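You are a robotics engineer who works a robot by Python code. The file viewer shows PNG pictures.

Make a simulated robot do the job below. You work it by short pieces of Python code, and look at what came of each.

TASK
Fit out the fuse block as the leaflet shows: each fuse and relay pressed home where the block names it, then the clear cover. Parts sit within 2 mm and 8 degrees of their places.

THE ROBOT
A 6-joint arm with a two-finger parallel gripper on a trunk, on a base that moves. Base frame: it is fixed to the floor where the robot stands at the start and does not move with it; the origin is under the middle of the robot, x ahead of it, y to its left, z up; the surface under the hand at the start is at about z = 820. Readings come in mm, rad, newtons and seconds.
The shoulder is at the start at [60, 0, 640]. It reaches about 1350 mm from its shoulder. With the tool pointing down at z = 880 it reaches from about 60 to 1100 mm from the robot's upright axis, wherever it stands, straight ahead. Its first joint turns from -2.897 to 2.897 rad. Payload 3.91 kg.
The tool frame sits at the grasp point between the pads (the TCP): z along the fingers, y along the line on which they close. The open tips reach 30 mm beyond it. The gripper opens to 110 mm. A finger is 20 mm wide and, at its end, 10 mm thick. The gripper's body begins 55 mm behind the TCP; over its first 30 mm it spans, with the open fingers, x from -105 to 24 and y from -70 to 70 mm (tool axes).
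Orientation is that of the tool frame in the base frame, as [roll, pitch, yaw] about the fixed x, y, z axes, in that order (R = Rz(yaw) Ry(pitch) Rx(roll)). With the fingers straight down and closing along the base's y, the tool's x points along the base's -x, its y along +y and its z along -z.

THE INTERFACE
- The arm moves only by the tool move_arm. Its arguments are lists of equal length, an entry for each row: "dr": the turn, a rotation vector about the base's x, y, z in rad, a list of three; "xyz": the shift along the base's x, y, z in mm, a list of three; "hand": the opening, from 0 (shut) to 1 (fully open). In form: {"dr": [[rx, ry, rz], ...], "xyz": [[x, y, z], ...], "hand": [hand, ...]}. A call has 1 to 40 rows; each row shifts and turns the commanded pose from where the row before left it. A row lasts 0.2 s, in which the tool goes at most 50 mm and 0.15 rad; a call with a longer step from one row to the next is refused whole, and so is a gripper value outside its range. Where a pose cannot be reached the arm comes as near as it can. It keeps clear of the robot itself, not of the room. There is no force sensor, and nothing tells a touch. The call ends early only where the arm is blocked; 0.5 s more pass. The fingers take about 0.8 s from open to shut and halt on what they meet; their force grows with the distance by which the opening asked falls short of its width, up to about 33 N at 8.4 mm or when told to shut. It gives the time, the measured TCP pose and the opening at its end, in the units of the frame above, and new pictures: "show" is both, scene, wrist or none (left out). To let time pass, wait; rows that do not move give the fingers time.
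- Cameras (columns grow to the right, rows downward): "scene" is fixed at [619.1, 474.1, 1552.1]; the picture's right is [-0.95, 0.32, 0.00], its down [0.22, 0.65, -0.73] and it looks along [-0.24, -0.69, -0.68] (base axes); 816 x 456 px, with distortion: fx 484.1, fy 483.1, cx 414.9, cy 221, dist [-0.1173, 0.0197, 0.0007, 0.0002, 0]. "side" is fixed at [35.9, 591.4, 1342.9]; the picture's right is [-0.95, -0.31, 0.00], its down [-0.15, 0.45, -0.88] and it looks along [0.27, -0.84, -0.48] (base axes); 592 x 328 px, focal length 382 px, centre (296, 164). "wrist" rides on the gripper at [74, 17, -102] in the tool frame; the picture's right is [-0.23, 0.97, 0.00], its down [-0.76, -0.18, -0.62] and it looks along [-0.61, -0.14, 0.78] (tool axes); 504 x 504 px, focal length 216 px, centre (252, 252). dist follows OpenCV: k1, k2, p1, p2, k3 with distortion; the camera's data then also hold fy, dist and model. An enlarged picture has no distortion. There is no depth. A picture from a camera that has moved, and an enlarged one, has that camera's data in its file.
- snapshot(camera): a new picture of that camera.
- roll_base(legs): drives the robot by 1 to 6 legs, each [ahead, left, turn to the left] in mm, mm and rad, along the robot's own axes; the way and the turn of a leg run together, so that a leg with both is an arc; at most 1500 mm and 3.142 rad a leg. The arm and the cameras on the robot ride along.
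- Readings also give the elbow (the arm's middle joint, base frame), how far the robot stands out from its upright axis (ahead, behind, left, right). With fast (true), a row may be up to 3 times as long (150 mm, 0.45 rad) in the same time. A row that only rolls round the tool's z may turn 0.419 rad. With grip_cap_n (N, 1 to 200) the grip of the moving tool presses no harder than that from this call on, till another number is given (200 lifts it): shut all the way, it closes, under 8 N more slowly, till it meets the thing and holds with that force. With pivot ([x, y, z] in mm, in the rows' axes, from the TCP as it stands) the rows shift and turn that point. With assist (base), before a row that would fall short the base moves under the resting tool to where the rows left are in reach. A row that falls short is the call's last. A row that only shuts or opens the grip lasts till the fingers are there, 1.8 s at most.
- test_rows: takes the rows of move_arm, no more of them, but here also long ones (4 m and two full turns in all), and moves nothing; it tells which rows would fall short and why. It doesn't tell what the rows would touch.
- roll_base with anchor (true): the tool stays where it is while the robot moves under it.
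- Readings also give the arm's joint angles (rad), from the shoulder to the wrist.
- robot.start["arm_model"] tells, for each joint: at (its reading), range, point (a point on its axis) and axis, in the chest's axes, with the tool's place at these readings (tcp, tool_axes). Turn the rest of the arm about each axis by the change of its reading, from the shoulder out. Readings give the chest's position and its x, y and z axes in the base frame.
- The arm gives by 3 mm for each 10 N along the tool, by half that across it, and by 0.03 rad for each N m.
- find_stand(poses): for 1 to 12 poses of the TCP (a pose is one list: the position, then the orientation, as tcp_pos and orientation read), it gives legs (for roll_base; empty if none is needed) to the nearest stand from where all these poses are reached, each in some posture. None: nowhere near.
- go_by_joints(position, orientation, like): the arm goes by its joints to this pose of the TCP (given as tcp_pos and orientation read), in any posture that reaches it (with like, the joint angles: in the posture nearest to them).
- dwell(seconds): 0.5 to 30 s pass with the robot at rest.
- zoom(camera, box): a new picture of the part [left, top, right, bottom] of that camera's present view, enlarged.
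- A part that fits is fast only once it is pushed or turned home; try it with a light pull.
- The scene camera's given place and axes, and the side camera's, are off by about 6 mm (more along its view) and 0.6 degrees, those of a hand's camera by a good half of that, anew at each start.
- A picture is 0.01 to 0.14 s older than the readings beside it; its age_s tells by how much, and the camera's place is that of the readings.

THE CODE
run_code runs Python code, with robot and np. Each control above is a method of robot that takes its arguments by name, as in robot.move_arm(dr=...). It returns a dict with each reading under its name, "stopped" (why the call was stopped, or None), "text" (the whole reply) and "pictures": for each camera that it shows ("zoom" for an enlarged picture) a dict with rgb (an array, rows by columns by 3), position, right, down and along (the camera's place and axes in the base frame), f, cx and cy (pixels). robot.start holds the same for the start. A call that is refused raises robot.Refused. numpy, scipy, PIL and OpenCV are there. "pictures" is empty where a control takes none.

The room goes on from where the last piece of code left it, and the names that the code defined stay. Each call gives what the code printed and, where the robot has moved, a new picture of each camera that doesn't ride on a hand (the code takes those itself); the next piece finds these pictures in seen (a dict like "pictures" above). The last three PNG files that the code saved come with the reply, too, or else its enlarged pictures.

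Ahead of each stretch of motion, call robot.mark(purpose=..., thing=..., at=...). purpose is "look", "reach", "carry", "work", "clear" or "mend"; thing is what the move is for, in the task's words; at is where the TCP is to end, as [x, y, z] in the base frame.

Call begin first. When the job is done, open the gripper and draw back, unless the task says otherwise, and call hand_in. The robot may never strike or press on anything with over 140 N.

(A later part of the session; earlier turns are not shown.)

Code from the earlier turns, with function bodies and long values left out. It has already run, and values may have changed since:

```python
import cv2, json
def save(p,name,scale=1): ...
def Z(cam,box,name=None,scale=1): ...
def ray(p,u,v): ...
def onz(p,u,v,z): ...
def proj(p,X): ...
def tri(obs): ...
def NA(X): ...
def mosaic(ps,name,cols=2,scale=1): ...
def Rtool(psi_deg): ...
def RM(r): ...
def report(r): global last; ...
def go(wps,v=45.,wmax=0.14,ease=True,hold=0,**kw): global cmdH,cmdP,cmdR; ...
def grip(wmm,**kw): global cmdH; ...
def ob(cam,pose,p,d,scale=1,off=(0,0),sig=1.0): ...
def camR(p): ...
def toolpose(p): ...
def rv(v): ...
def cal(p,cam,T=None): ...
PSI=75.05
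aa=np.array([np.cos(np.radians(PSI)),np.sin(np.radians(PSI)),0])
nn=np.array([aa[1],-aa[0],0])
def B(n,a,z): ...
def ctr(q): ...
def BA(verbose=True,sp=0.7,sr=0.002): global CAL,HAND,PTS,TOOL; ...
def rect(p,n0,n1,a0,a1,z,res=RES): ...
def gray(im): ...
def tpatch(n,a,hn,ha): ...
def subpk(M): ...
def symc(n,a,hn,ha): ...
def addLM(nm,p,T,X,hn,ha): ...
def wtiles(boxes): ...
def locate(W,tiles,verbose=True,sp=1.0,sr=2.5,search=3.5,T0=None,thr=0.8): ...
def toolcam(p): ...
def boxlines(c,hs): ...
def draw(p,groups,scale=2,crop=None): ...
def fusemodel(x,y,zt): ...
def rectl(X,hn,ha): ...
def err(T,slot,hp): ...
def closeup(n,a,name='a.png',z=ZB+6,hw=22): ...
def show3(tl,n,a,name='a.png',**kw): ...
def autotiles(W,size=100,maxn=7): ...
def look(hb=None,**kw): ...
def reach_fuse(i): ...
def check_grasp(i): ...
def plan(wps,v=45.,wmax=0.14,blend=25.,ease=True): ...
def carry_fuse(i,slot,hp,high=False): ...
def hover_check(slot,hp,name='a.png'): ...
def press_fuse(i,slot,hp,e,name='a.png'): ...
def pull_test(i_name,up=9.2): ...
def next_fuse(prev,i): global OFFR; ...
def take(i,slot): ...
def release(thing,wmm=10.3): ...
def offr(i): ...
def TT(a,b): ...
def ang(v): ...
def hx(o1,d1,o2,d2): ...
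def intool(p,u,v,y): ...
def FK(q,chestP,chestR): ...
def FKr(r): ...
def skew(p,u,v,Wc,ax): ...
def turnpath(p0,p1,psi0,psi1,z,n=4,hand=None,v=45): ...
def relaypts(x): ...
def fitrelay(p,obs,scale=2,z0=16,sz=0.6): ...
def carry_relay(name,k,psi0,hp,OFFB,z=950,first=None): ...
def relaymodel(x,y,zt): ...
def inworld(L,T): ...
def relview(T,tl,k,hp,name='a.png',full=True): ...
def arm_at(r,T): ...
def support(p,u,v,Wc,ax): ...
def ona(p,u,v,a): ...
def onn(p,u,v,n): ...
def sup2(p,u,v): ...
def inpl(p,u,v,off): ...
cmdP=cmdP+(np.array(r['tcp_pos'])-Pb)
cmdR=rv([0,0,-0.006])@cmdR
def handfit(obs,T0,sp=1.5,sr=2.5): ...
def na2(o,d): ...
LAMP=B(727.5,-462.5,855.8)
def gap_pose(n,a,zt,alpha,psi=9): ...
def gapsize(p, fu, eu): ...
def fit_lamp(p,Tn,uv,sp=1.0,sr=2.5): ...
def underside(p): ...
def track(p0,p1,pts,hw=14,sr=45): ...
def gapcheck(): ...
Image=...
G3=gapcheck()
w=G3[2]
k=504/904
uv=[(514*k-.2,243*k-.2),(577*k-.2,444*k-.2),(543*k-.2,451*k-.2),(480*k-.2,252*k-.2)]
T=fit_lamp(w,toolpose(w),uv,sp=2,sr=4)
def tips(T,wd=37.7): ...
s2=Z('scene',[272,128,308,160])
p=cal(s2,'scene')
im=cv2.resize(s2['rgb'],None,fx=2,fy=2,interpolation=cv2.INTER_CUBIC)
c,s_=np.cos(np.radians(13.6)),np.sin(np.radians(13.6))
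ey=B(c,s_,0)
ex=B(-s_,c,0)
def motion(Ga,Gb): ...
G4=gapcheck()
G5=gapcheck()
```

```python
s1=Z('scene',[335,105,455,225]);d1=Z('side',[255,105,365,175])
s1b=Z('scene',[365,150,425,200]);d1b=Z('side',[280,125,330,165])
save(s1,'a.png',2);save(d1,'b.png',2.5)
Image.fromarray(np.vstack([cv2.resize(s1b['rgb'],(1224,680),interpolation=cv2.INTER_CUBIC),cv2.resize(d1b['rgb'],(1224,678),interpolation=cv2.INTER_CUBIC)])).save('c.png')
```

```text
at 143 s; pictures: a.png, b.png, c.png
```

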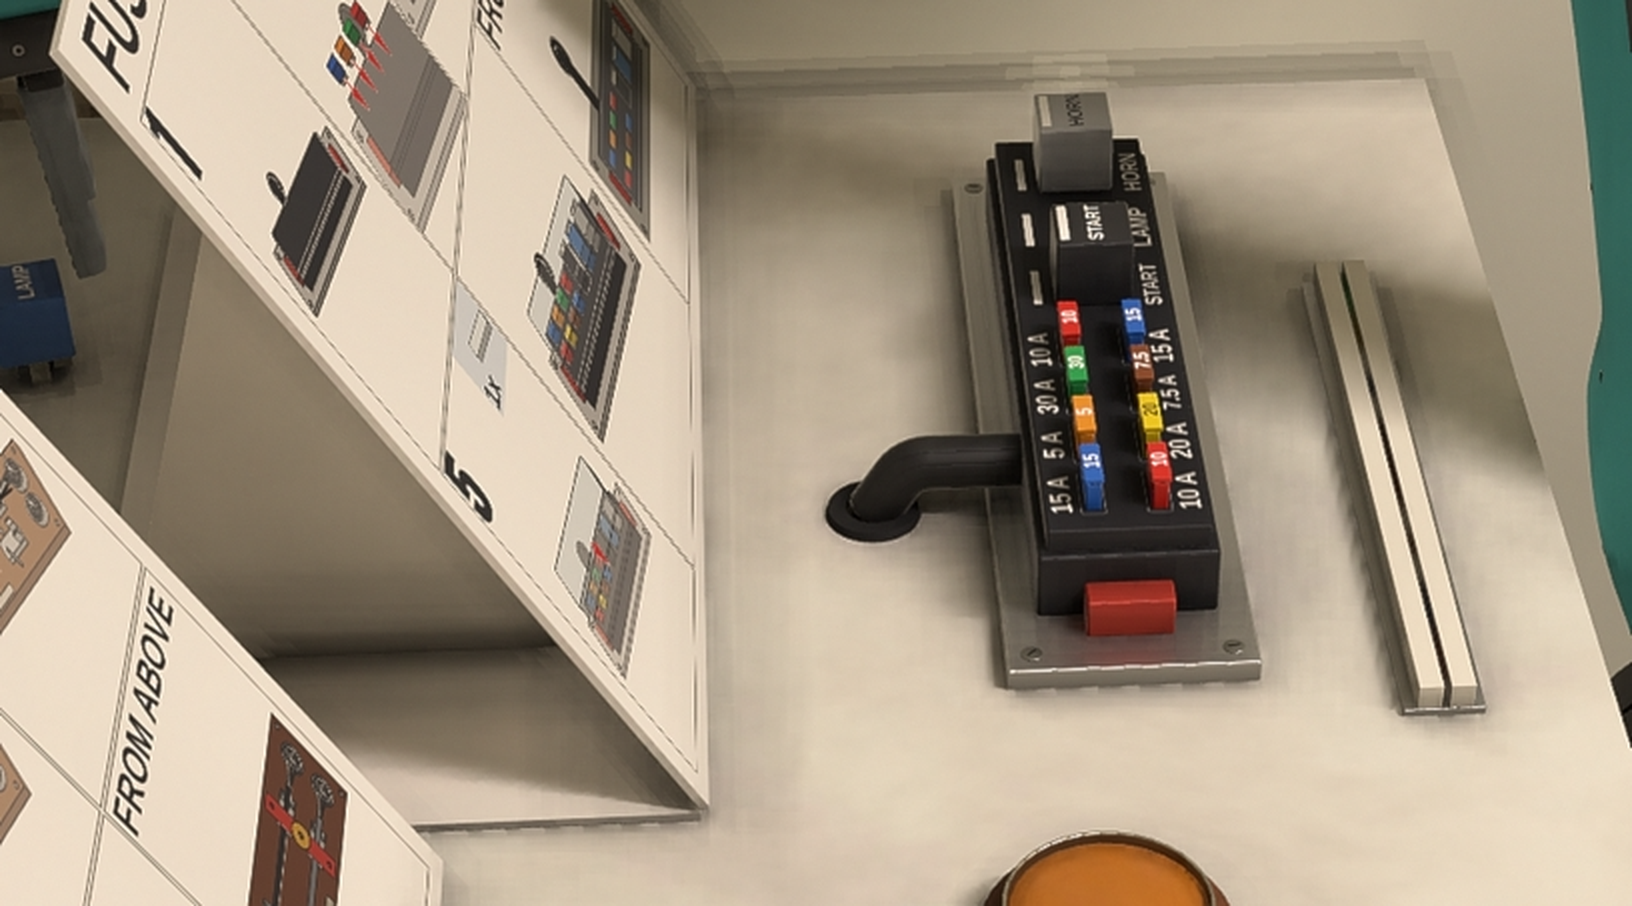

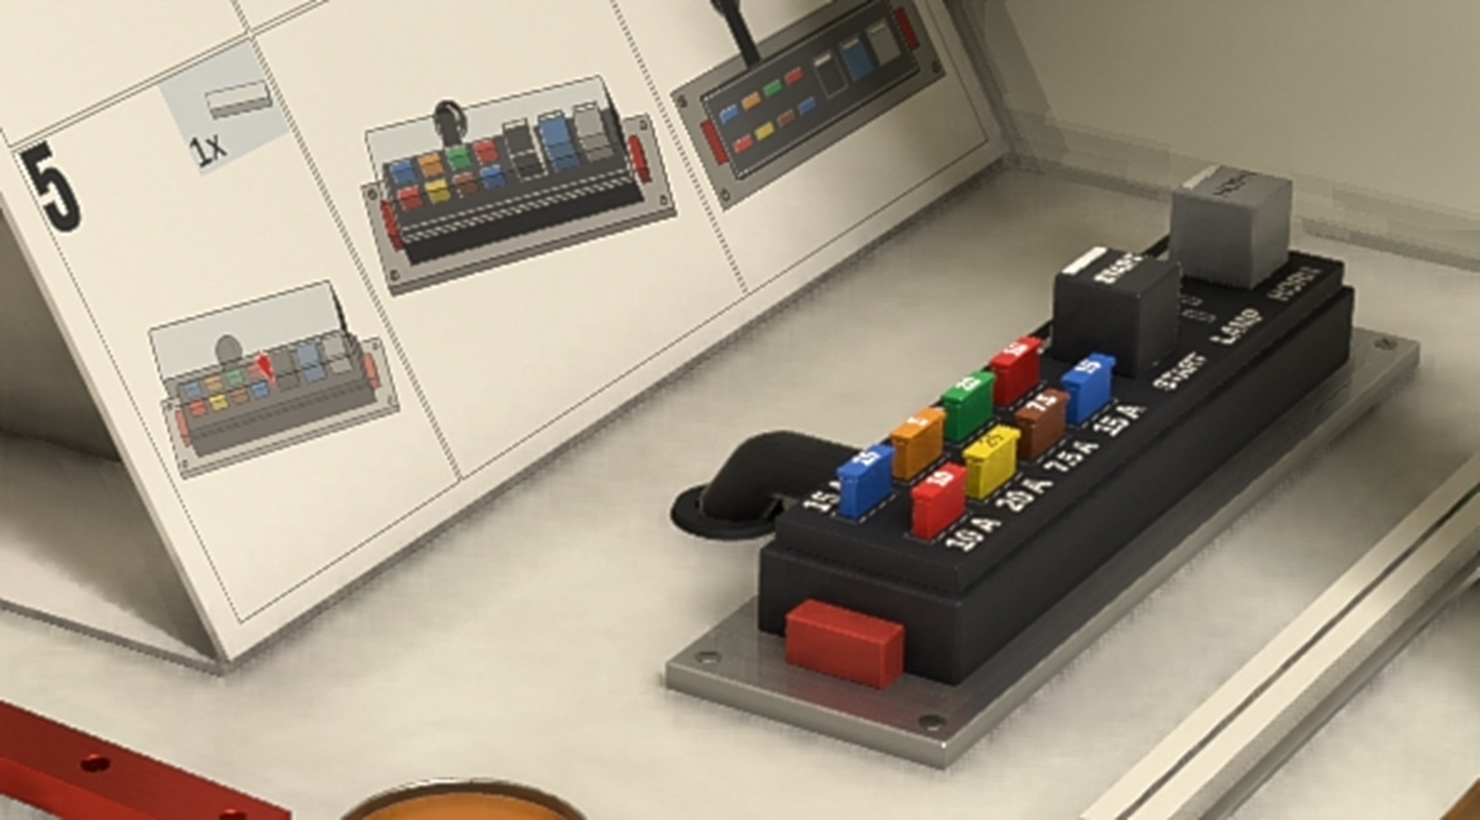

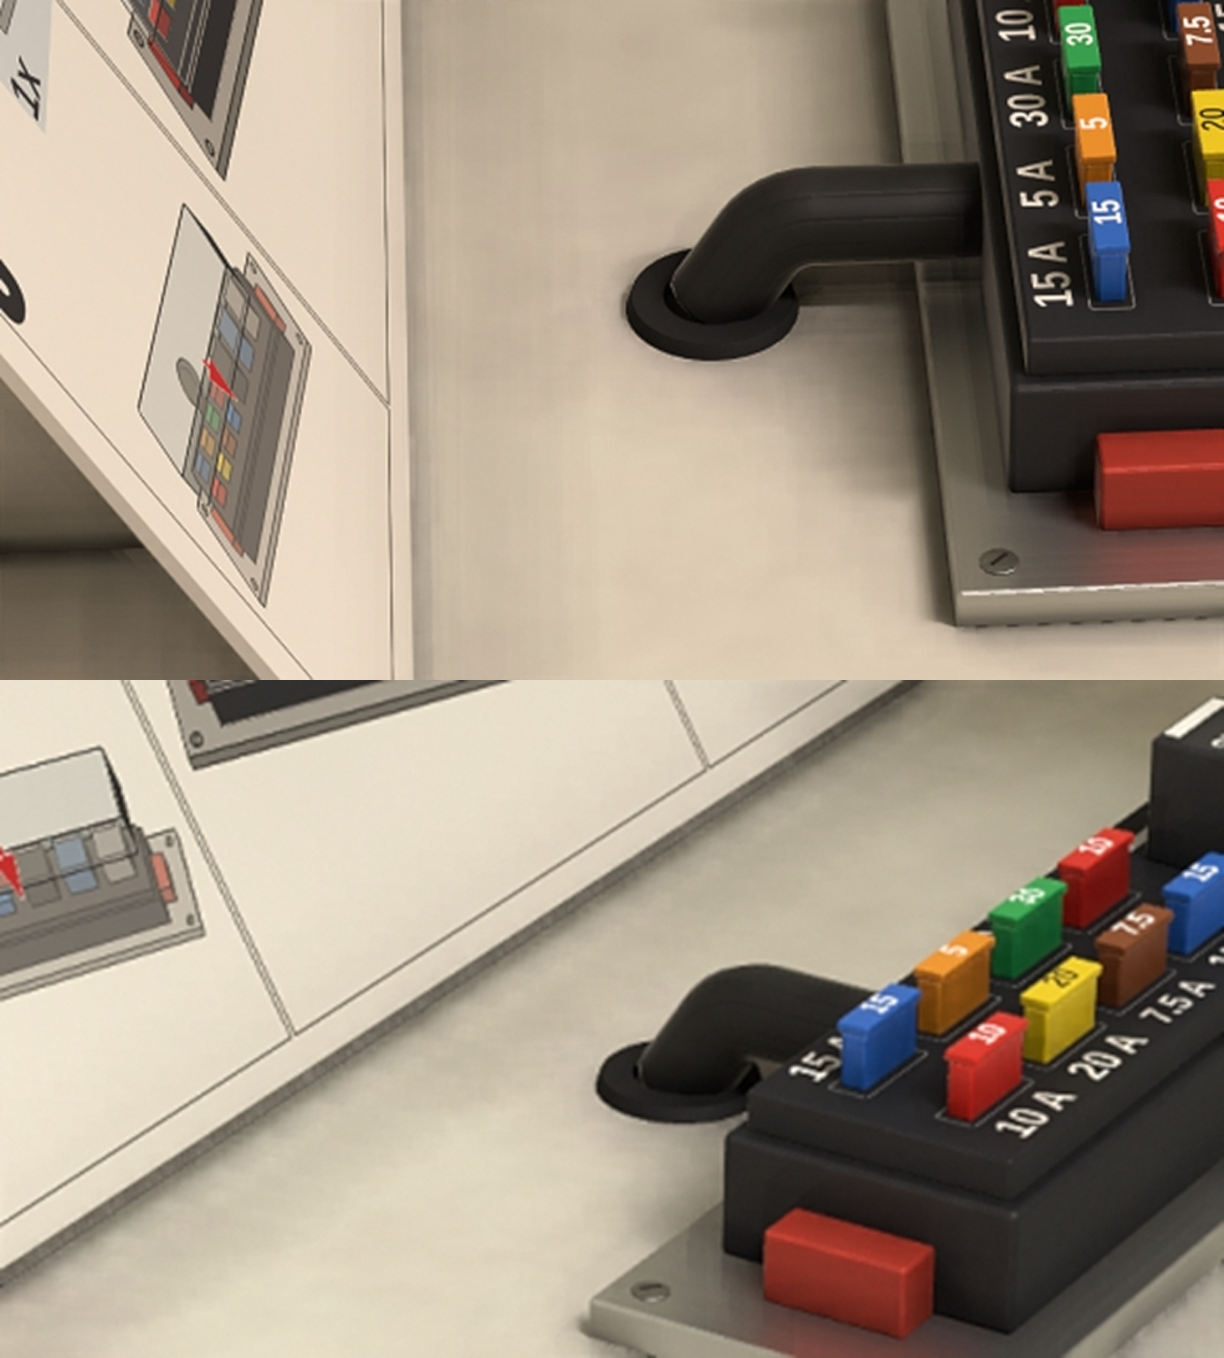

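```python
ps,pd=cal(s1,'scene'),cal(d1,'side')
for nm,us,ud in[('foot near top',(709,808),(229,662)),('foot far',(697,92),(1008,155)),('line5 bottom',(693,565),(460,481)),('line far bottom',(688,303),(746,292))]:
    X,r=tri([(ps,us[0]/2,us[1]/2),(pd,ud[0]/2.5,ud[1]/2.5)]);print(nm,np.round(NA(X),1),np.round(r,1))
def onz_na(p,u,v,z):
    o,d=ray(p,u,v);return NA(o+d*(z-o[2])/d[2])
print('grommet rim',onz_na(ps,825/2,515/2,821),onz_na(ps,920/2,515/2,821),'cable',onz_na(ps,850/2,505/2,823))
print('foot',onz_na(ps,709/2,808/2,825),onz_na(ps,707/2,515/2,825),onz_na(ps,697/2,92/2,825))
print(track(G4[3],G5[3],[(1460-904,572-452),(1440-904,545-452),(1390-904,470-452),(1590-904,612-452),(1625-904,740-452),(1660-904,480-452),(1450-904,700-452),(1050-904,740-452)],hw=14,sr=8))
print(track(G4[2],G5[2],[(40,60),(110,380)],hw=14,sr=8))
s2=Z('scene',[285,45,345,125]);d2=Z('side',[212,35,312,85]);save(s2,'a.png',2);save(d2,'b.png',2.5)
```

```text
foot near top [ 495.7 -210.6  825.4] [0.2 0.2]
foot far [ 495.9 -630.1  824.8] [0.2 0.2]
line5 bottom [ 499.6 -321.1  831.6] [0.5 0.5]
line far bottom [ 500.1 -472.2  832.4] [0.1 0.1]
grommet rim [ 455.9 -360.4  821. ] [ 424.4 -358.6  821. ] cable [ 447.5 -362.8  823. ]
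foot [ 495.8 -210.8  825. ] [ 494.9 -357.4  825. ] [ 496.  -629.4  825. ]
[[-2.9 -1.1  1. ]
 [-2.9 -1.   1. ]
 [-2.9 -0.6  1. ]
 [-2.1 -0.6  1. ]
 [-2.  -0.7  1. ]
 [-1.9 -0.8  1. ]
 [ 0.   0.   1. ]
 [ 0.  -0.   1. ]]
[[-1.  -0.2  1. ]
 [ 0.1  0.1  1. ]]
at 143 s; pictures: a.png, b.png
```

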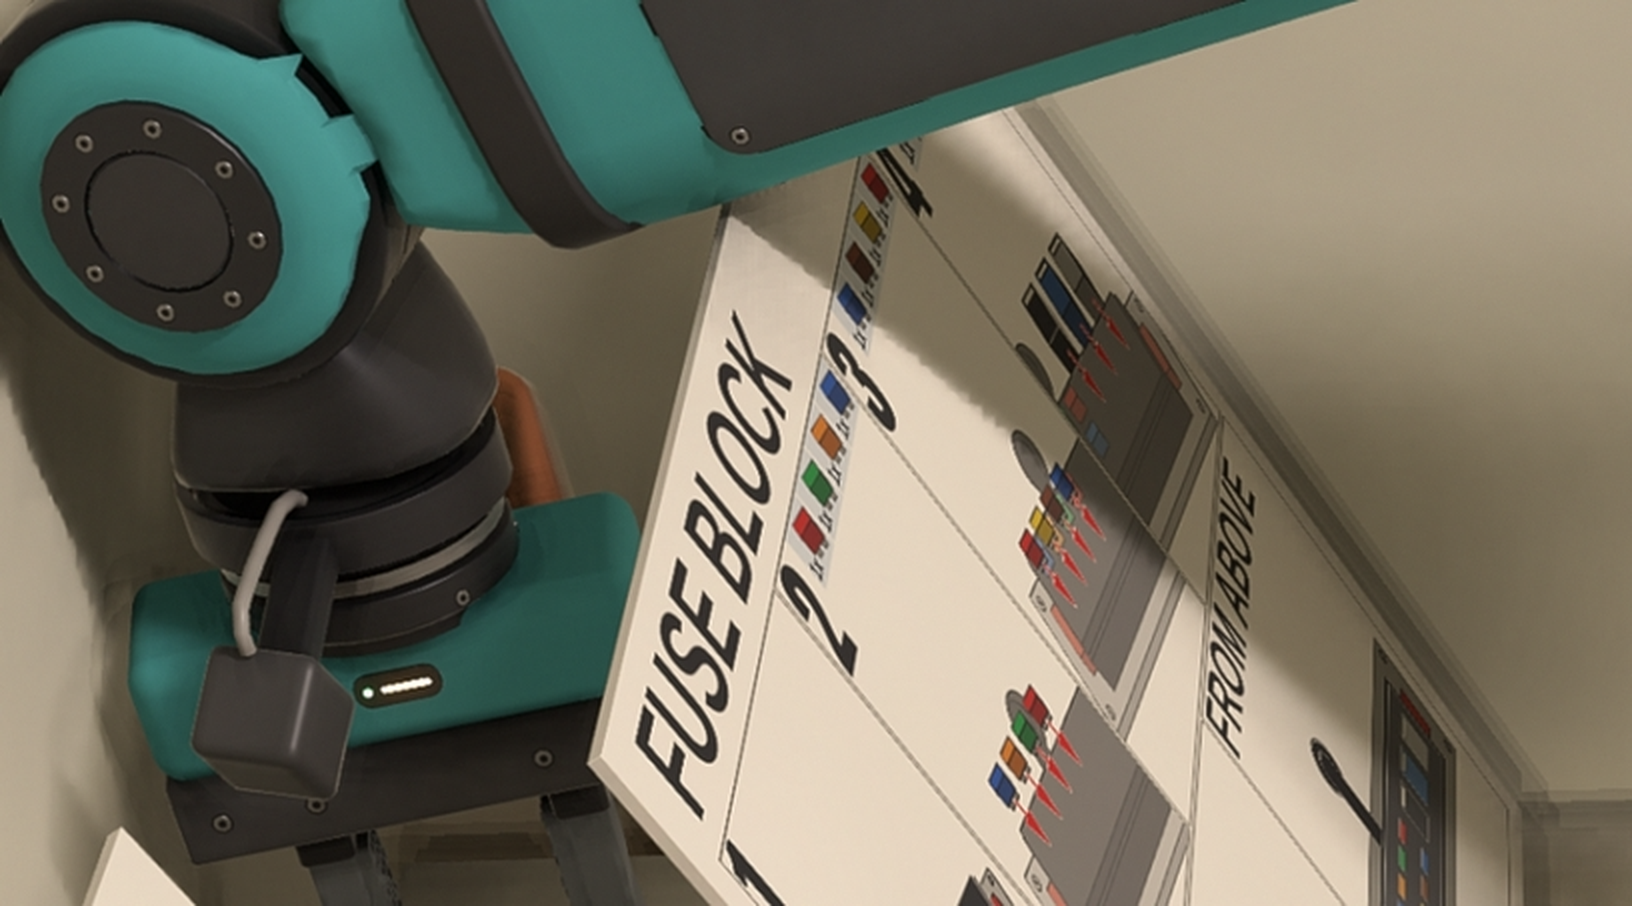

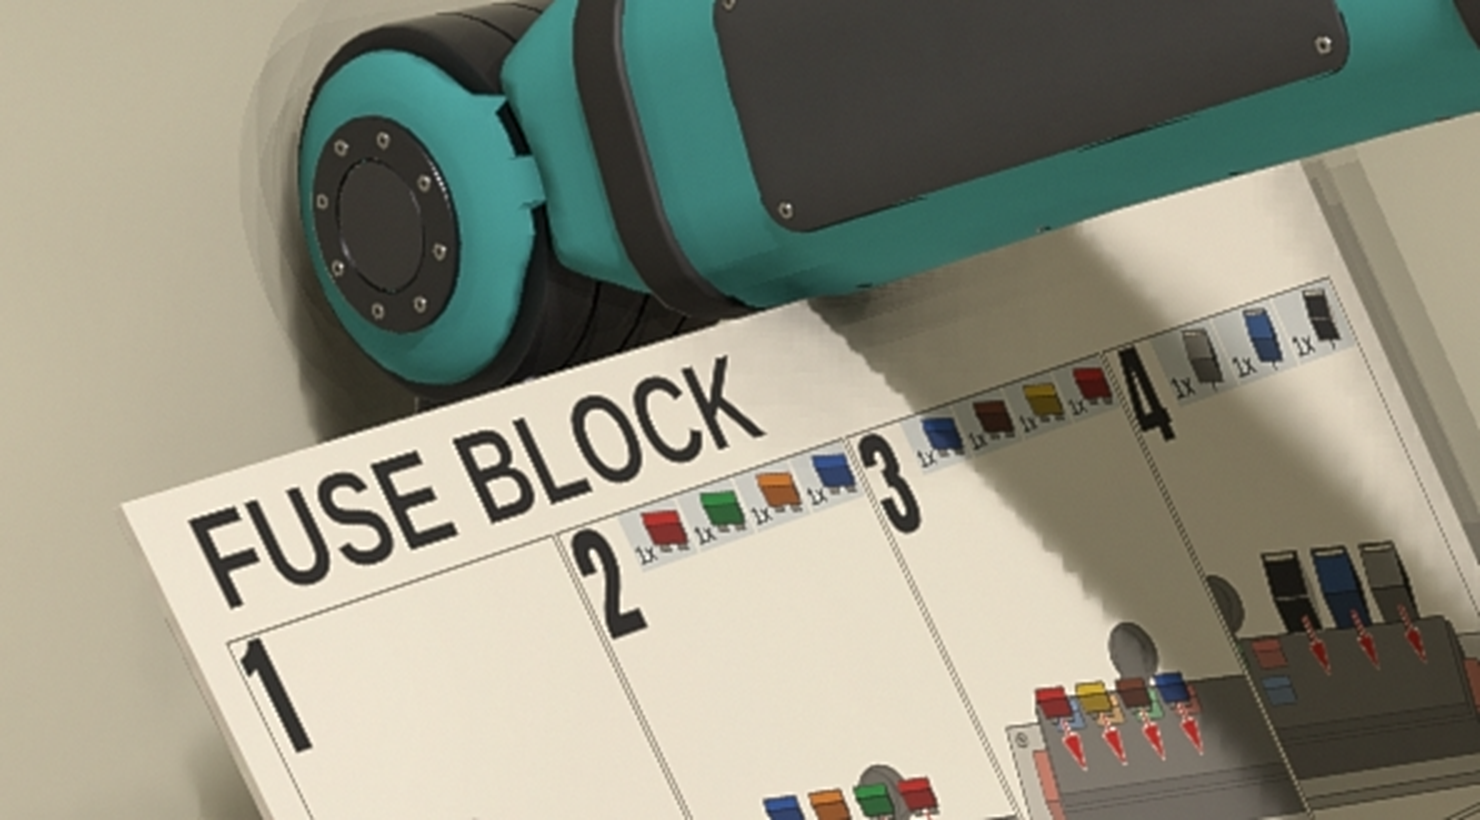

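```python
pS,pD=cal(s2,'scene'),cal(d2,'side')
X,r=tri([(pS,603/2,762/2),(pD,123/2.5,503/2.5)]);print('top near front corner',NA(X),r)
print('rear corner',ona(pS,588/2,765/2,NA(X)[1]))
def Rl(al,be,psi=0): return rv(aa*np.radians(al))@Rtool(PSI+psi)@rv(np.array([0,np.radians(be),0]))
for be in(25,-25):
    R=Rl(30,be);print(be,'up dir',NA(-R[:,2]),'x',NA(R[:,0]),'y',NA(R[:,1]))
EDGE=B(648.2,-421,1084.6);UB=B(np.sin(np.radians(30.08)),0,np.cos(np.radians(30.08)))
print(NA(cmdP))
```

```text
top near front corner [ 645.8 -210.6 1084.9] [0.9 0.9]
rear corner [ 648.8 -210.6 1083.5]
25 up dir [ 0.5 -0.4  0.8] x [0.2 0.9 0.4] y [ 0.9  0.  -0.5]
-25 up dir [0.5 0.4 0.8] x [-0.2  0.9 -0.4] y [ 0.9  0.  -0.5]
[ 732.1 -465.8  883.8]
at 143 s; pictures: none, as the robot has not moved
```

```python
def boxpts(x0,x1,y0,y1,z0,z1,st=5):
    g=[np.linspace(a,b,max(2,int(abs(b-a)/st)+1)) for a,b in((x0,x1),(y0,y1),(z0,z1))]
    X=np.stack(np.meshgrid(*g,indexing='ij'),-1);m=np.zeros(X.shape[:3],bool);m[[0,-1]]=1;m[:,[0,-1]]=1;m[:,:,[0,-1]]=1
    return X[m]
def handpts(wd):
    th=np.linspace(0,2*np.pi,24,endpoint=False)
    neck=np.array([[42*np.cos(t),42*np.sin(t),z] for t in th for z in np.arange(-205,-100,10)])
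    return {'body':boxpts(-24,24,-56,56,-101,-55),'copper':boxpts(-110,-24,-36,36,-100,-35),'cam':boxpts(60,105,-5,42,-135,-88),'neck':neck,
      'f+':boxpts(-10,10,wd/2,wd/2+14,-55,30,3),'f-':boxpts(-10,10,-wd/2-14,-wd/2,-55,30,3)}
MNA=np.array([nn,aa,[0,0,1.]])
def d_board(Xn,dn=0,a0=-631,a1=-211):
    c,s=np.cos(np.radians(30.08)),np.sin(np.radians(30.08))
    n=Xn[:,0]-(648.2+dn);z=Xn[:,2]-1084.6;u=n*s+z*c;w=n*c-z*s
    q=np.stack([np.abs(u+150.3)-150.3,np.abs(w)-2,np.abs(Xn[:,1]-(a0+a1)/2)-(a1-a0)/2],1)
    return np.linalg.norm(np.maximum(q,0),axis=1)+np.minimum(q.max(1),0)
def clear(rows,wd,dn=0,off=B(-1,3.4,1.4),P=None,R=None,show=True,extra=None):
    P=(cmdP if P is None else P).copy();R=(cmdR if R is None else R).copy();hp=handpts(wd)
    if extra: hp.update(extra)
    for i,(dr,dx) in enumerate(zip(rows['dr'],rows['xyz'])):
        P=P+dx;R=rv(np.array(dr))@R;o={}
        for k,X in hp.items():
            Xn=(P+off+X@R.T)@MNA.T;o[k]=min(d_board(Xn,dn).min(),d_board(Xn,81.5,-199,221).min(),(803.3-Xn[:,0]).min())
        W=NA(P+off-205*R[:,2]);h=np.hypot(W[0]-110,W[1]+372);D=np.hypot(h,W[2]-640)
        el=np.arctan2(W[2]-640,h)+np.arccos((595**2+D*D-549**2)/(2*595*D));E=np.array([595*np.cos(el),640+595*np.sin(el)])
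        sl=np.arctan2(W[2]-E[1],h-E[0])-np.radians(4.8);az=np.arctan2(W[1]+372,W[0]-110);f=B(np.cos(sl)*np.cos(az),np.cos(sl)*np.sin(az),np.sin(sl))
        fa=(P+off-205*R[:,2]-np.outer(np.arange(0,400,2),f))@MNA.T
        if show: print(i,np.round(NA(P+off)),'wrist',np.round(W),'J5 %.0f'%np.degrees(np.arccos(f@R[:,2])),'forearm %.1f'%d_board(fa,dn).min(),{k:int(round(v)) for k,v in o.items()})
OFFL=B(-1.0,3.8,1.0)
Rg=Rl(30.0,-22);Pg=EDGE-10*UB-OFFL
Re=Rl(22,-19);Pe=EDGE-OFFL-36*Re[:,2]+B(0,0,0)
wpsL=[(B(731,-465.5,896),Rl(5.5,0,9),None,12),(B(725,-463,985),Rl(2,0,3),None,40),(B(716,-453,1085),Rl(3,-3,0),None,45),(B(692,-432,1126),Rl(10,-11),None,30),(Pe,Re,None,20),(EDGE-OFFL-12*Rl(27,-21)[:,2],Rl(27,-21),None,14),(Pg,Rg,None,10)]
rows,_=plan(wpsL,wmax=0.12);print(len(rows['dr']),robot.test_rows(**rows)['text']);clear(rows,38)
```

```text
15 every row is in reach
0 [ 731. -462.  891.] wrist [ 752. -462. 1095.] J5 78 forearm 42.3 {'body': 3, 'copper': 10, 'cam': 26, 'neck': 9, 'f+': 33, 'f-': 84}
1 [ 729. -462.  913.] wrist [ 746. -462. 1117.] J5 79 forearm 58.6 {'body': 7, 'copper': 15, 'cam': 30, 'neck': 15, 'f+': 36, 'f-': 87}
2 [ 726. -461.  951.] wrist [ 739. -461. 1155.] J5 81 forearm 88.1 {'body': 13, 'copper': 25, 'cam': 33, 'neck': 23, 'f+': 40, 'f-': 78}
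3 [ 724. -459.  989.] wrist [ 731. -459. 1193.] J5 83 forearm 119.4 {'body': 19, 'copper': 34, 'cam': 36, 'neck': 30, 'f+': 44, 'f-': 56}
4 [ 720. -455. 1031.] wrist [ 729. -450. 1235.] J5 88 forearm 155.5 {'body': 16, 'copper': 37, 'cam': 37, 'neck': 33, 'f+': 48, 'f-': 39}
5 [ 716. -451. 1073.] wrist [ 726. -442. 1277.] J5 93 forearm 191.5 {'body': 26, 'copper': 42, 'cam': 39, 'neck': 35, 'f+': 51, 'f-': 34}
6 [ 706. -442. 1101.] wrist [ 726. -421. 1304.] J5 98 forearm 214.4 {'body': 31, 'copper': 50, 'cam': 43, 'neck': 36, 'f+': 59, 'f-': 21}
7 [ 693. -430. 1124.] wrist [ 726. -394. 1323.] J5 104 forearm 229.5 {'body': 38, 'copper': 55, 'cam': 49, 'neck': 36, 'f+': 57, 'f-': 15}
8 [ 680. -421. 1123.] wrist [ 729. -372. 1316.] J5 108 forearm 223.6 {'body': 43, 'copper': 57, 'cam': 54, 'neck': 33, 'f+': 40, 'f-': 13}
9 [ 666. -413. 1118.] wrist [ 733. -351. 1302.] J5 112 forearm 212.1 {'body': 49, 'copper': 59, 'cam': 60, 'neck': 31, 'f+': 23, 'f-': 13}
10 [ 658. -412. 1109.] wrist [ 736. -343. 1286.] J5 114 forearm 198.7 {'body': 52, 'copper': 59, 'cam': 64, 'neck': 29, 'f+': 16, 'f-': 17}
11 [ 654. -416. 1097.] wrist [ 739. -344. 1269.] J5 115 forearm 184.5 {'body': 53, 'copper': 55, 'cam': 59, 'neck': 26, 'f+': 17, 'f-': 16}
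12 [ 650. -419. 1089.] wrist [ 740. -344. 1257.] J5 115 forearm 174.5 {'body': 47, 'copper': 46, 'cam': 48, 'neck': 26, 'f+': 17, 'f-': 16}
13 [ 645. -420. 1080.] wrist [ 739. -344. 1246.] J5 115 forearm 165.4 {'body': 37, 'copper': 36, 'cam': 38, 'neck': 27, 'f+': 17, 'f-': 17}
14 [ 643. -421. 1076.] wrist [ 738. -345. 1241.] J5 115 forearm 160.8 {'body': 32, 'copper': 32, 'cam': 33, 'neck': 28, 'f+': 17, 'f-': 17}
at 143 s; pictures: scene, side
```

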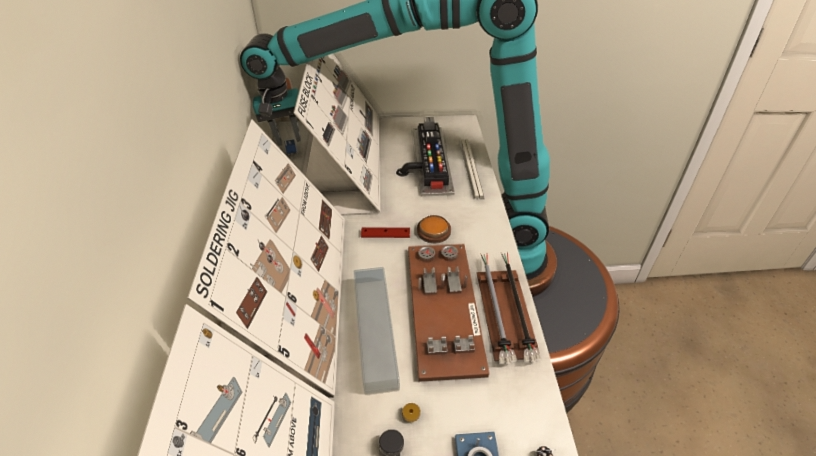

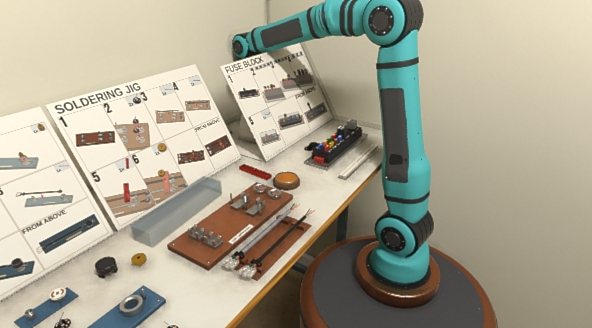

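```python
Rg=Rl(30.0,-30);Pg=EDGE-10*UB-OFFL
Re=Rl(22,-25);Pe=EDGE-OFFL-40*Re[:,2]
wpsL=[(B(731,-465.5,896),Rl(5.5,0,9),None,12),(B(725,-463,985),Rl(2,0,3),None,40),(B(718,-453,1090),Rl(3,-4,0),None,45),(B(694,-430,1134),Rl(10,-14),None,25),(Pe,Re,None,18),(EDGE-OFFL-14*Rl(27,-28)[:,2],Rl(27,-28),None,14),(Pg,Rg,None,10)]
rows,_=plan(wpsL,wmax=0.12);t=robot.test_rows(**rows)['text'];print(len(rows['dr']),t);clear(rows,38)
assert 'every row' in t
robot.mark(purpose='reach',thing='leaflet (it blocks the way to the LAMP relay)',at=(Pg+OFFL).tolist())
r=go(wpsL,wmax=0.12,hold=2);print(r['joint angles'])
W=robot.snapshot(camera='wrist')['pictures']['wrist'];save(W,'c.png',2)
s3=Z('scene',[255,5,365,125]);d3=Z('side',[200,0,320,90]);save(s3,'a.png',2);save(d3,'b.png',2.5)
```

```text
16 every row is in reach
0 [ 731. -462.  891.] wrist [ 752. -462. 1095.] J5 78 forearm 42.4 {'body': 3, 'copper': 10, 'cam': 26, 'neck': 9, 'f+': 33, 'f-': 84}
1 [ 729. -462.  914.] wrist [ 746. -462. 1118.] J5 79 forearm 59.2 {'body': 7, 'copper': 15, 'cam': 30, 'neck': 16, 'f+': 36, 'f-': 87}
2 [ 726. -461.  952.] wrist [ 738. -461. 1157.] J5 81 forearm 89.3 {'body': 13, 'copper': 25, 'cam': 33, 'neck': 23, 'f+': 40, 'f-': 77}
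3 [ 724. -459.  991.] wrist [ 731. -459. 1196.] J5 84 forearm 121.3 {'body': 19, 'copper': 35, 'cam': 36, 'neck': 30, 'f+': 44, 'f-': 55}
4 [ 721. -455. 1034.] wrist [ 730. -449. 1238.] J5 88 forearm 158.2 {'body': 18, 'copper': 38, 'cam': 37, 'neck': 32, 'f+': 47, 'f-': 40}
5 [ 718. -451. 1076.] wrist [ 728. -439. 1281.] J5 93 forearm 194.6 {'body': 24, 'copper': 43, 'cam': 37, 'neck': 33, 'f+': 50, 'f-': 35}
6 [ 710. -443. 1104.] wrist [ 728. -419. 1307.] J5 98 forearm 216.1 {'body': 28, 'copper': 47, 'cam': 40, 'neck': 34, 'f+': 55, 'f-': 25}
7 [ 700. -433. 1123.] wrist [ 728. -393. 1322.] J5 102 forearm 228.8 {'body': 34, 'copper': 51, 'cam': 45, 'neck': 34, 'f+': 63, 'f-': 18}
8 [ 689. -423. 1133.] wrist [ 728. -369. 1326.] J5 106 forearm 232.2 {'body': 39, 'copper': 54, 'cam': 51, 'neck': 34, 'f+': 53, 'f-': 23}
9 [ 676. -415. 1126.] wrist [ 730. -344. 1311.] J5 110 forearm 219.5 {'body': 44, 'copper': 55, 'cam': 57, 'neck': 33, 'f+': 36, 'f-': 16}
10 [ 663. -406. 1119.] wrist [ 731. -321. 1293.] J5 113 forearm 204.8 {'body': 51, 'copper': 57, 'cam': 65, 'neck': 33, 'f+': 20, 'f-': 17}
11 [ 658. -409. 1108.] wrist [ 734. -318. 1276.] J5 114 forearm 190.3 {'body': 53, 'copper': 55, 'cam': 58, 'neck': 31, 'f+': 16, 'f-': 17}
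12 [ 654. -414. 1097.] wrist [ 736. -319. 1258.] J5 114 forearm 175.6 {'body': 51, 'copper': 54, 'cam': 42, 'neck': 29, 'f+': 17, 'f-': 16}
13 [ 650. -417. 1088.] wrist [ 734. -319. 1247.] J5 114 forearm 165.8 {'body': 41, 'copper': 46, 'cam': 31, 'neck': 31, 'f+': 17, 'f-': 17}
14 [ 645. -420. 1080.] wrist [ 733. -319. 1236.] J5 114 forearm 156.1 {'body': 31, 'copper': 37, 'cam': 20, 'neck': 32, 'f+': 17, 'f-': 17}
15 [ 643. -421. 1076.] wrist [ 732. -319. 1230.] J5 114 forearm 151.2 {'body': 26, 'copper': 33, 'cam': 14, 'neck': 33, 'f+': 17, 'f-': 17}
t 146.5 tcp [510.5, -572.2, 1075.3] err [-2.3  4.4  0.4] rot mrad [-1.2  0.5  6.8] w 37.7 
[-1.374, 0.042, 0.0, 1.611, -0.534, 1.99, 1.415]
at 147 s; pictures: scene, side, c.png, a.png, b.png
```

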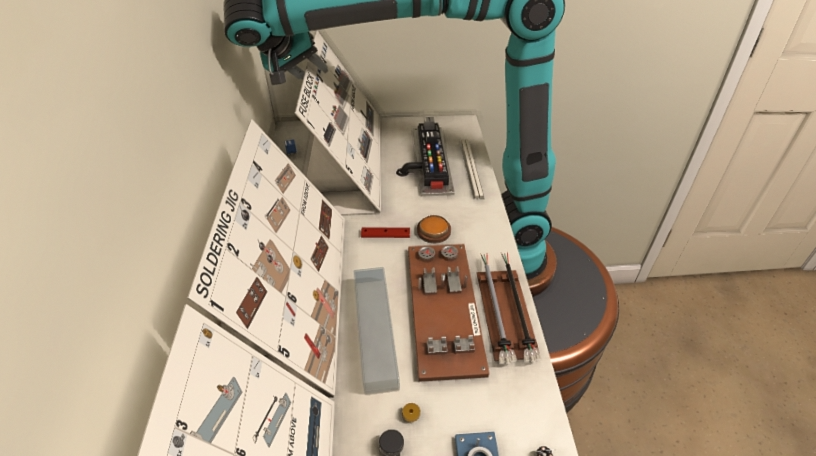

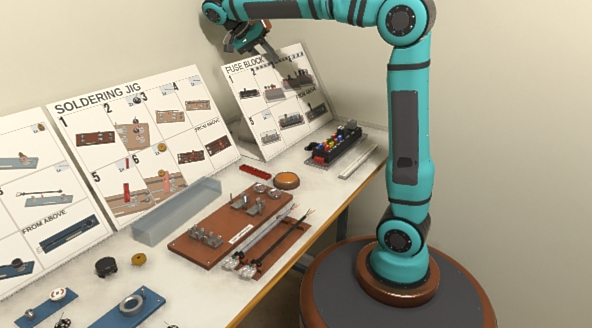

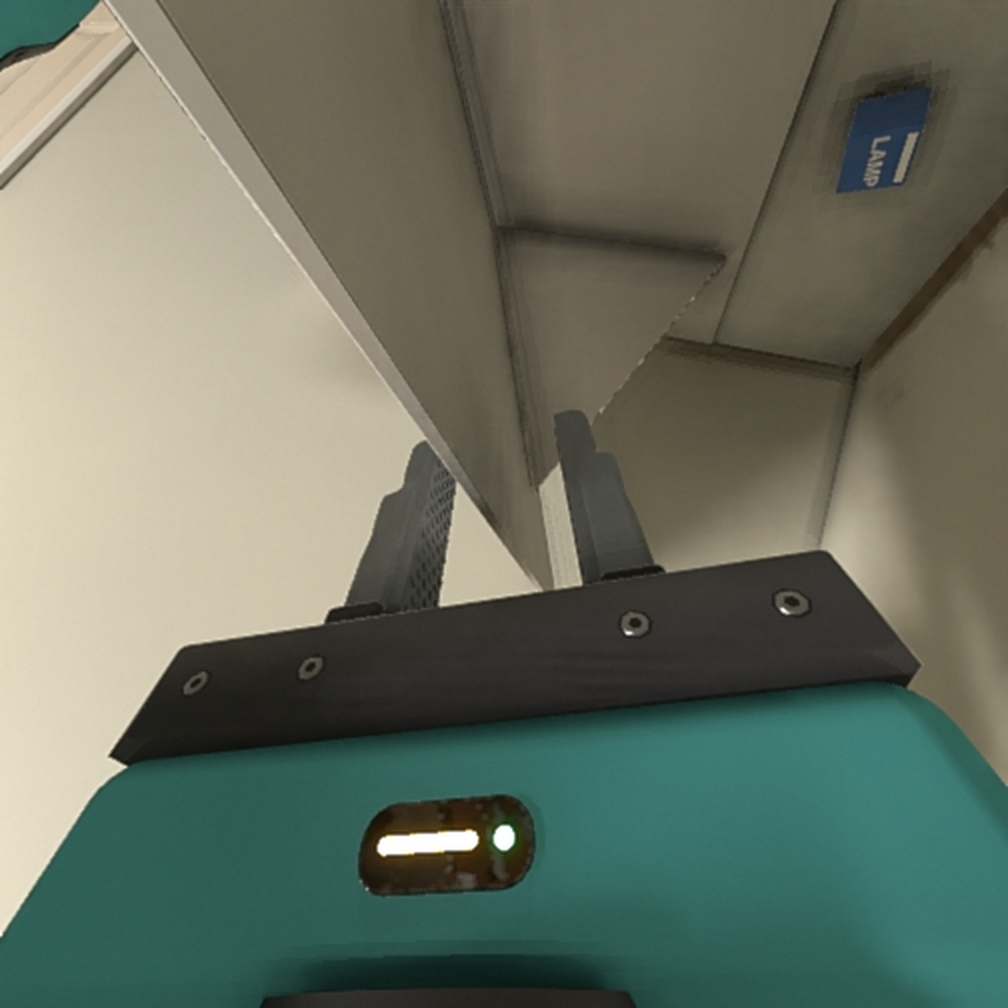

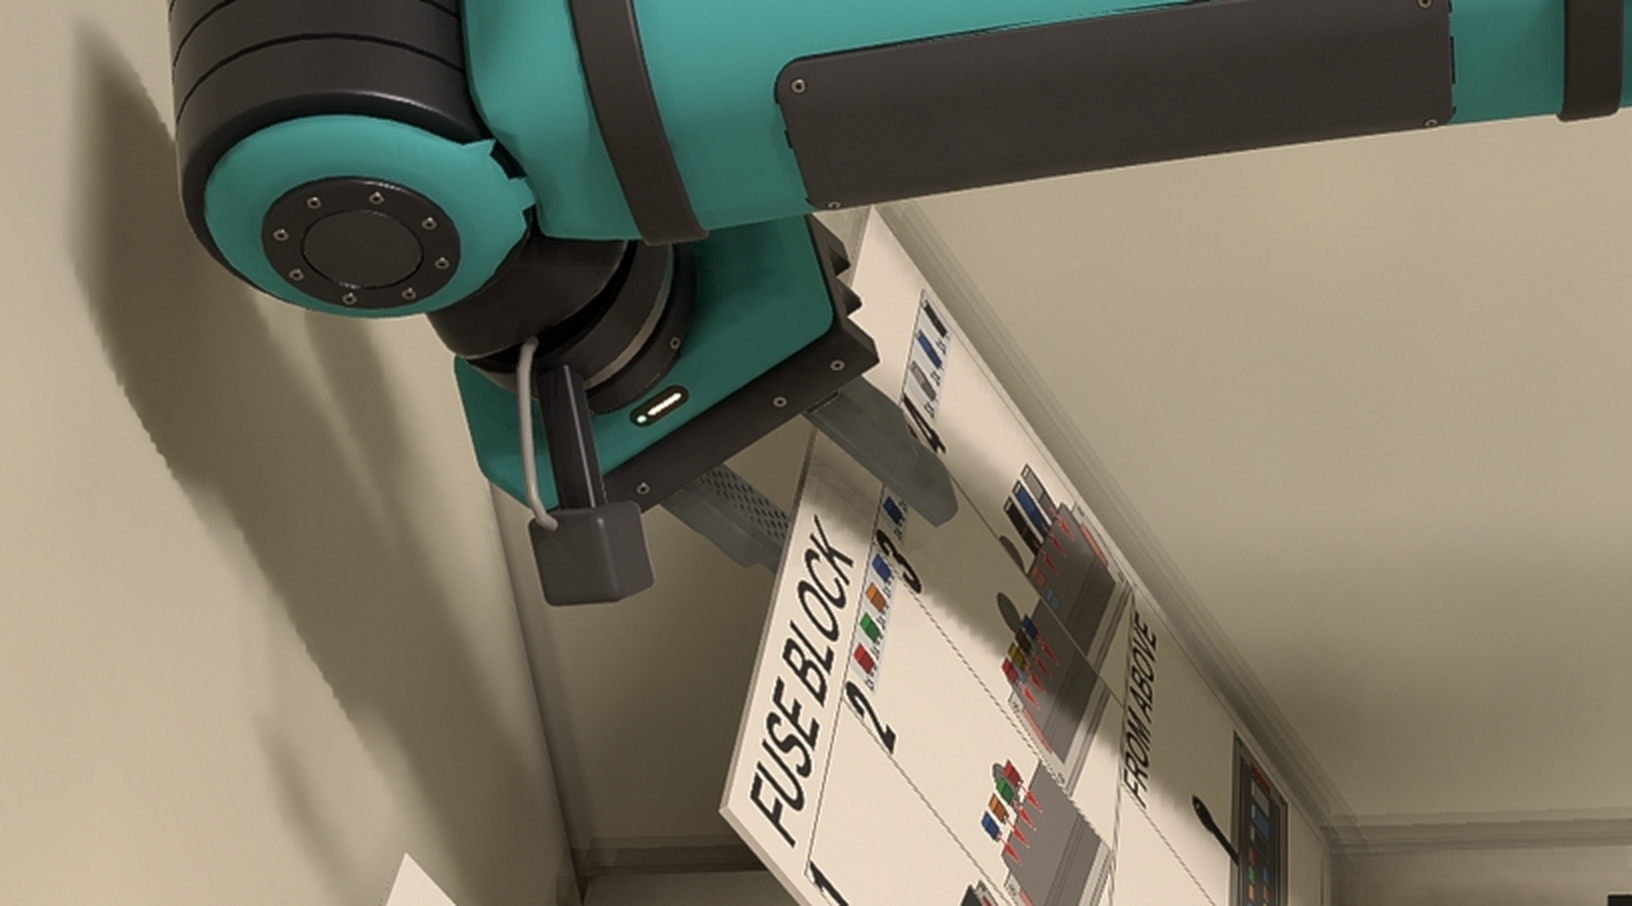

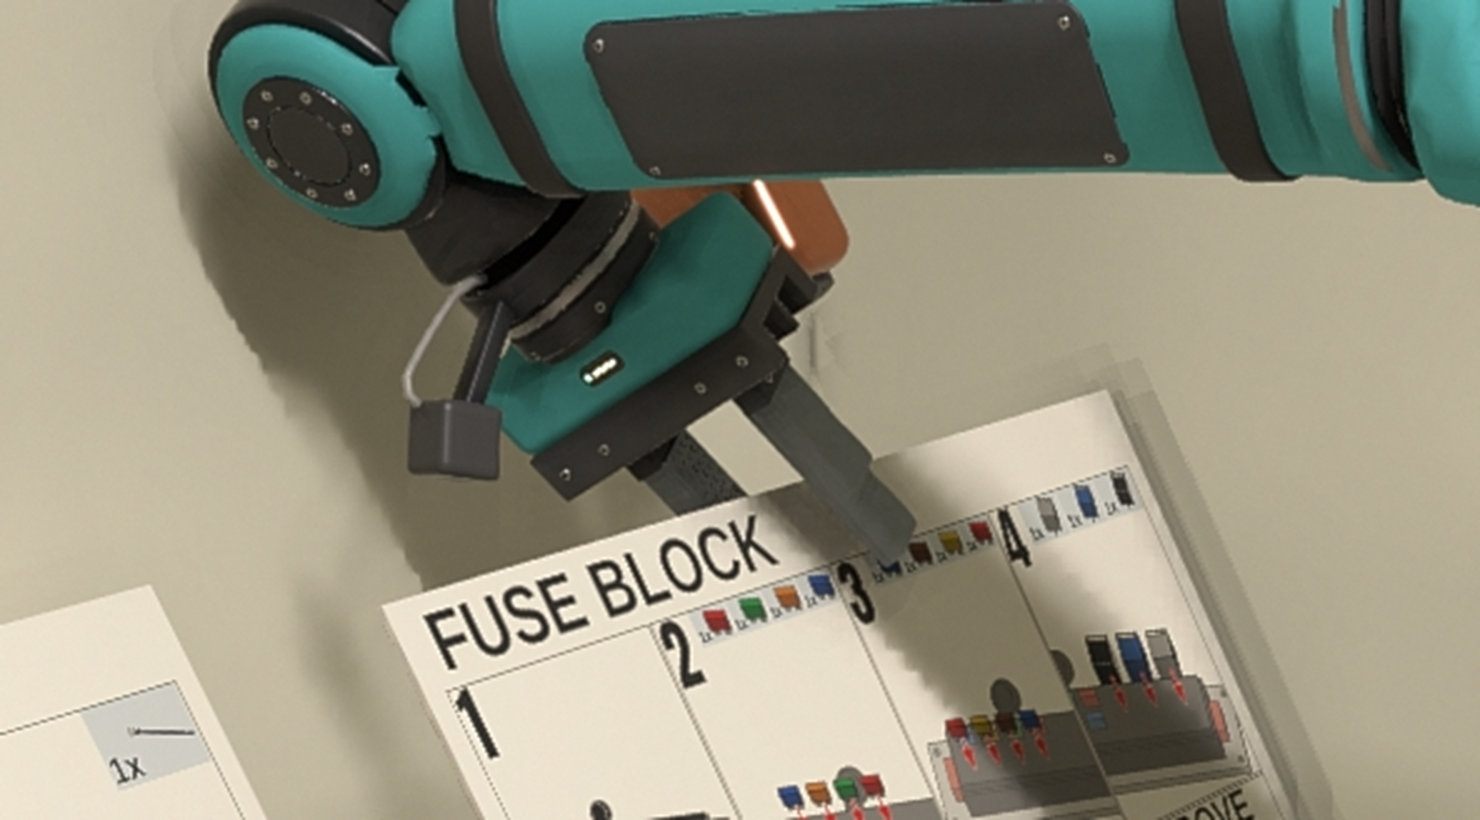

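```python
T=toolpose(W);p=cal(W,'wrist');im=cv2.resize(W['rgb'],None,fx=2,fy=2,interpolation=cv2.INTER_CUBIC)
NB=B(np.cos(np.radians(30.08)),0,-np.sin(np.radians(30.08)))
def seg(im,p,A,Bq,col,s=2):
    uv=proj(p,[A+(Bq-A)*t for t in np.linspace(0,1,25)])
    for u,v in uv: cv2.circle(im,(int(u*s+(s-1)/2),int(v*s+(s-1)/2)),2,col,-1)
for sg,col in((2,(255,0,0)),(-2,(255,255,0))): seg(im,p,EDGE+sg*NB+B(0,70,0),EDGE+sg*NB+B(0,-210,0),col)
seg(im,p,B(501,-300,824),B(501,-547,824),(0,255,0));seg(im,p,B(689.6,-300,824),B(689.6,-631,824),(0,255,255))
Image.fromarray(im).save('a.png')
print('edge in tool',T[1].T@(EDGE-T[0]),'board normal in tool',T[1].T@NB*1000)
wpsC=[(cmdP+B(-2,0,3),None,None,3),(cmdP+B(-32,0,3),None,None,7),(cmdP+B(-35,0,0),None,None,3)]
rows,_=plan(wpsC);print(len(rows['dr']),robot.test_rows(**rows)['text'])
```

```text
edge in tool [ -5.1   0.8 -10.9] board normal in tool [  -2.8 1000.     1.5]
8 every row is in reach
at 147 s; pictures: scene, side, a.png
```

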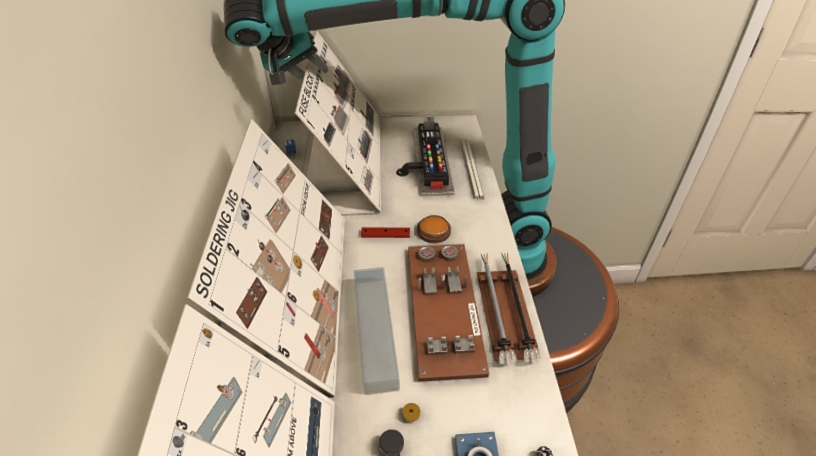

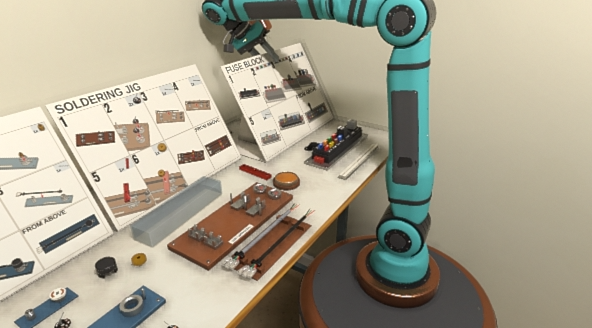

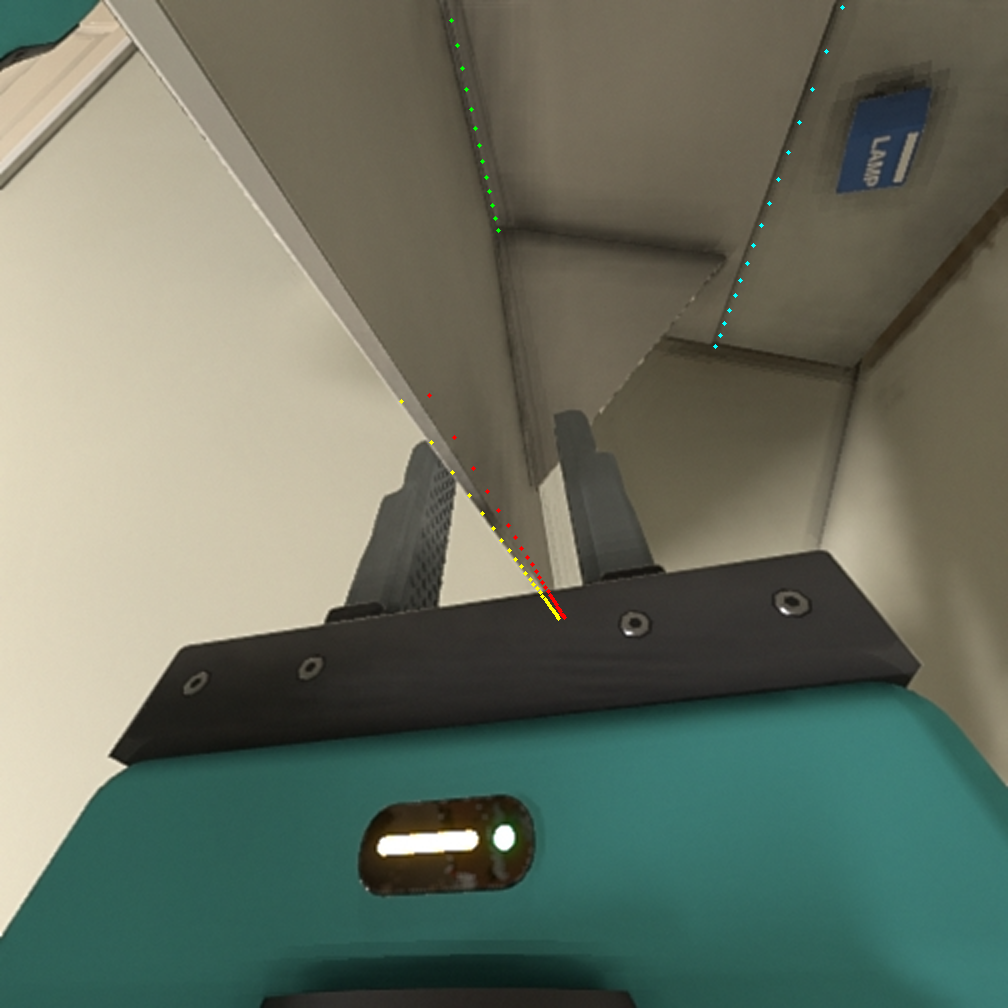

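```python
def foot():
    s=Z('scene',[335,105,455,225]);p=cal(s,'scene');return s,p
f0=foot()
r=grip(0)
f1=foot()
print(track(f0[0],f1[0],[(470/2,485/2),(600/2,565/2),(620/2,110/2),(175/2,140/2)],hw=14,sr=20))
save(f1[0],'a.png',1.5)
```

```text
t 147.3 tcp [511.8, -571.5, 1074.9] err [-1.   5.1 -0. ] rot mrad [-1.2  0.5  2.8] w 2.4 
[[-3.7 -0.5  0.9]
 [-3.8  0.   0.9]
 [-4.1  0.   1. ]
 [-4.   0.   1. ]]
at 147 s; pictures: scene, side, a.png
```

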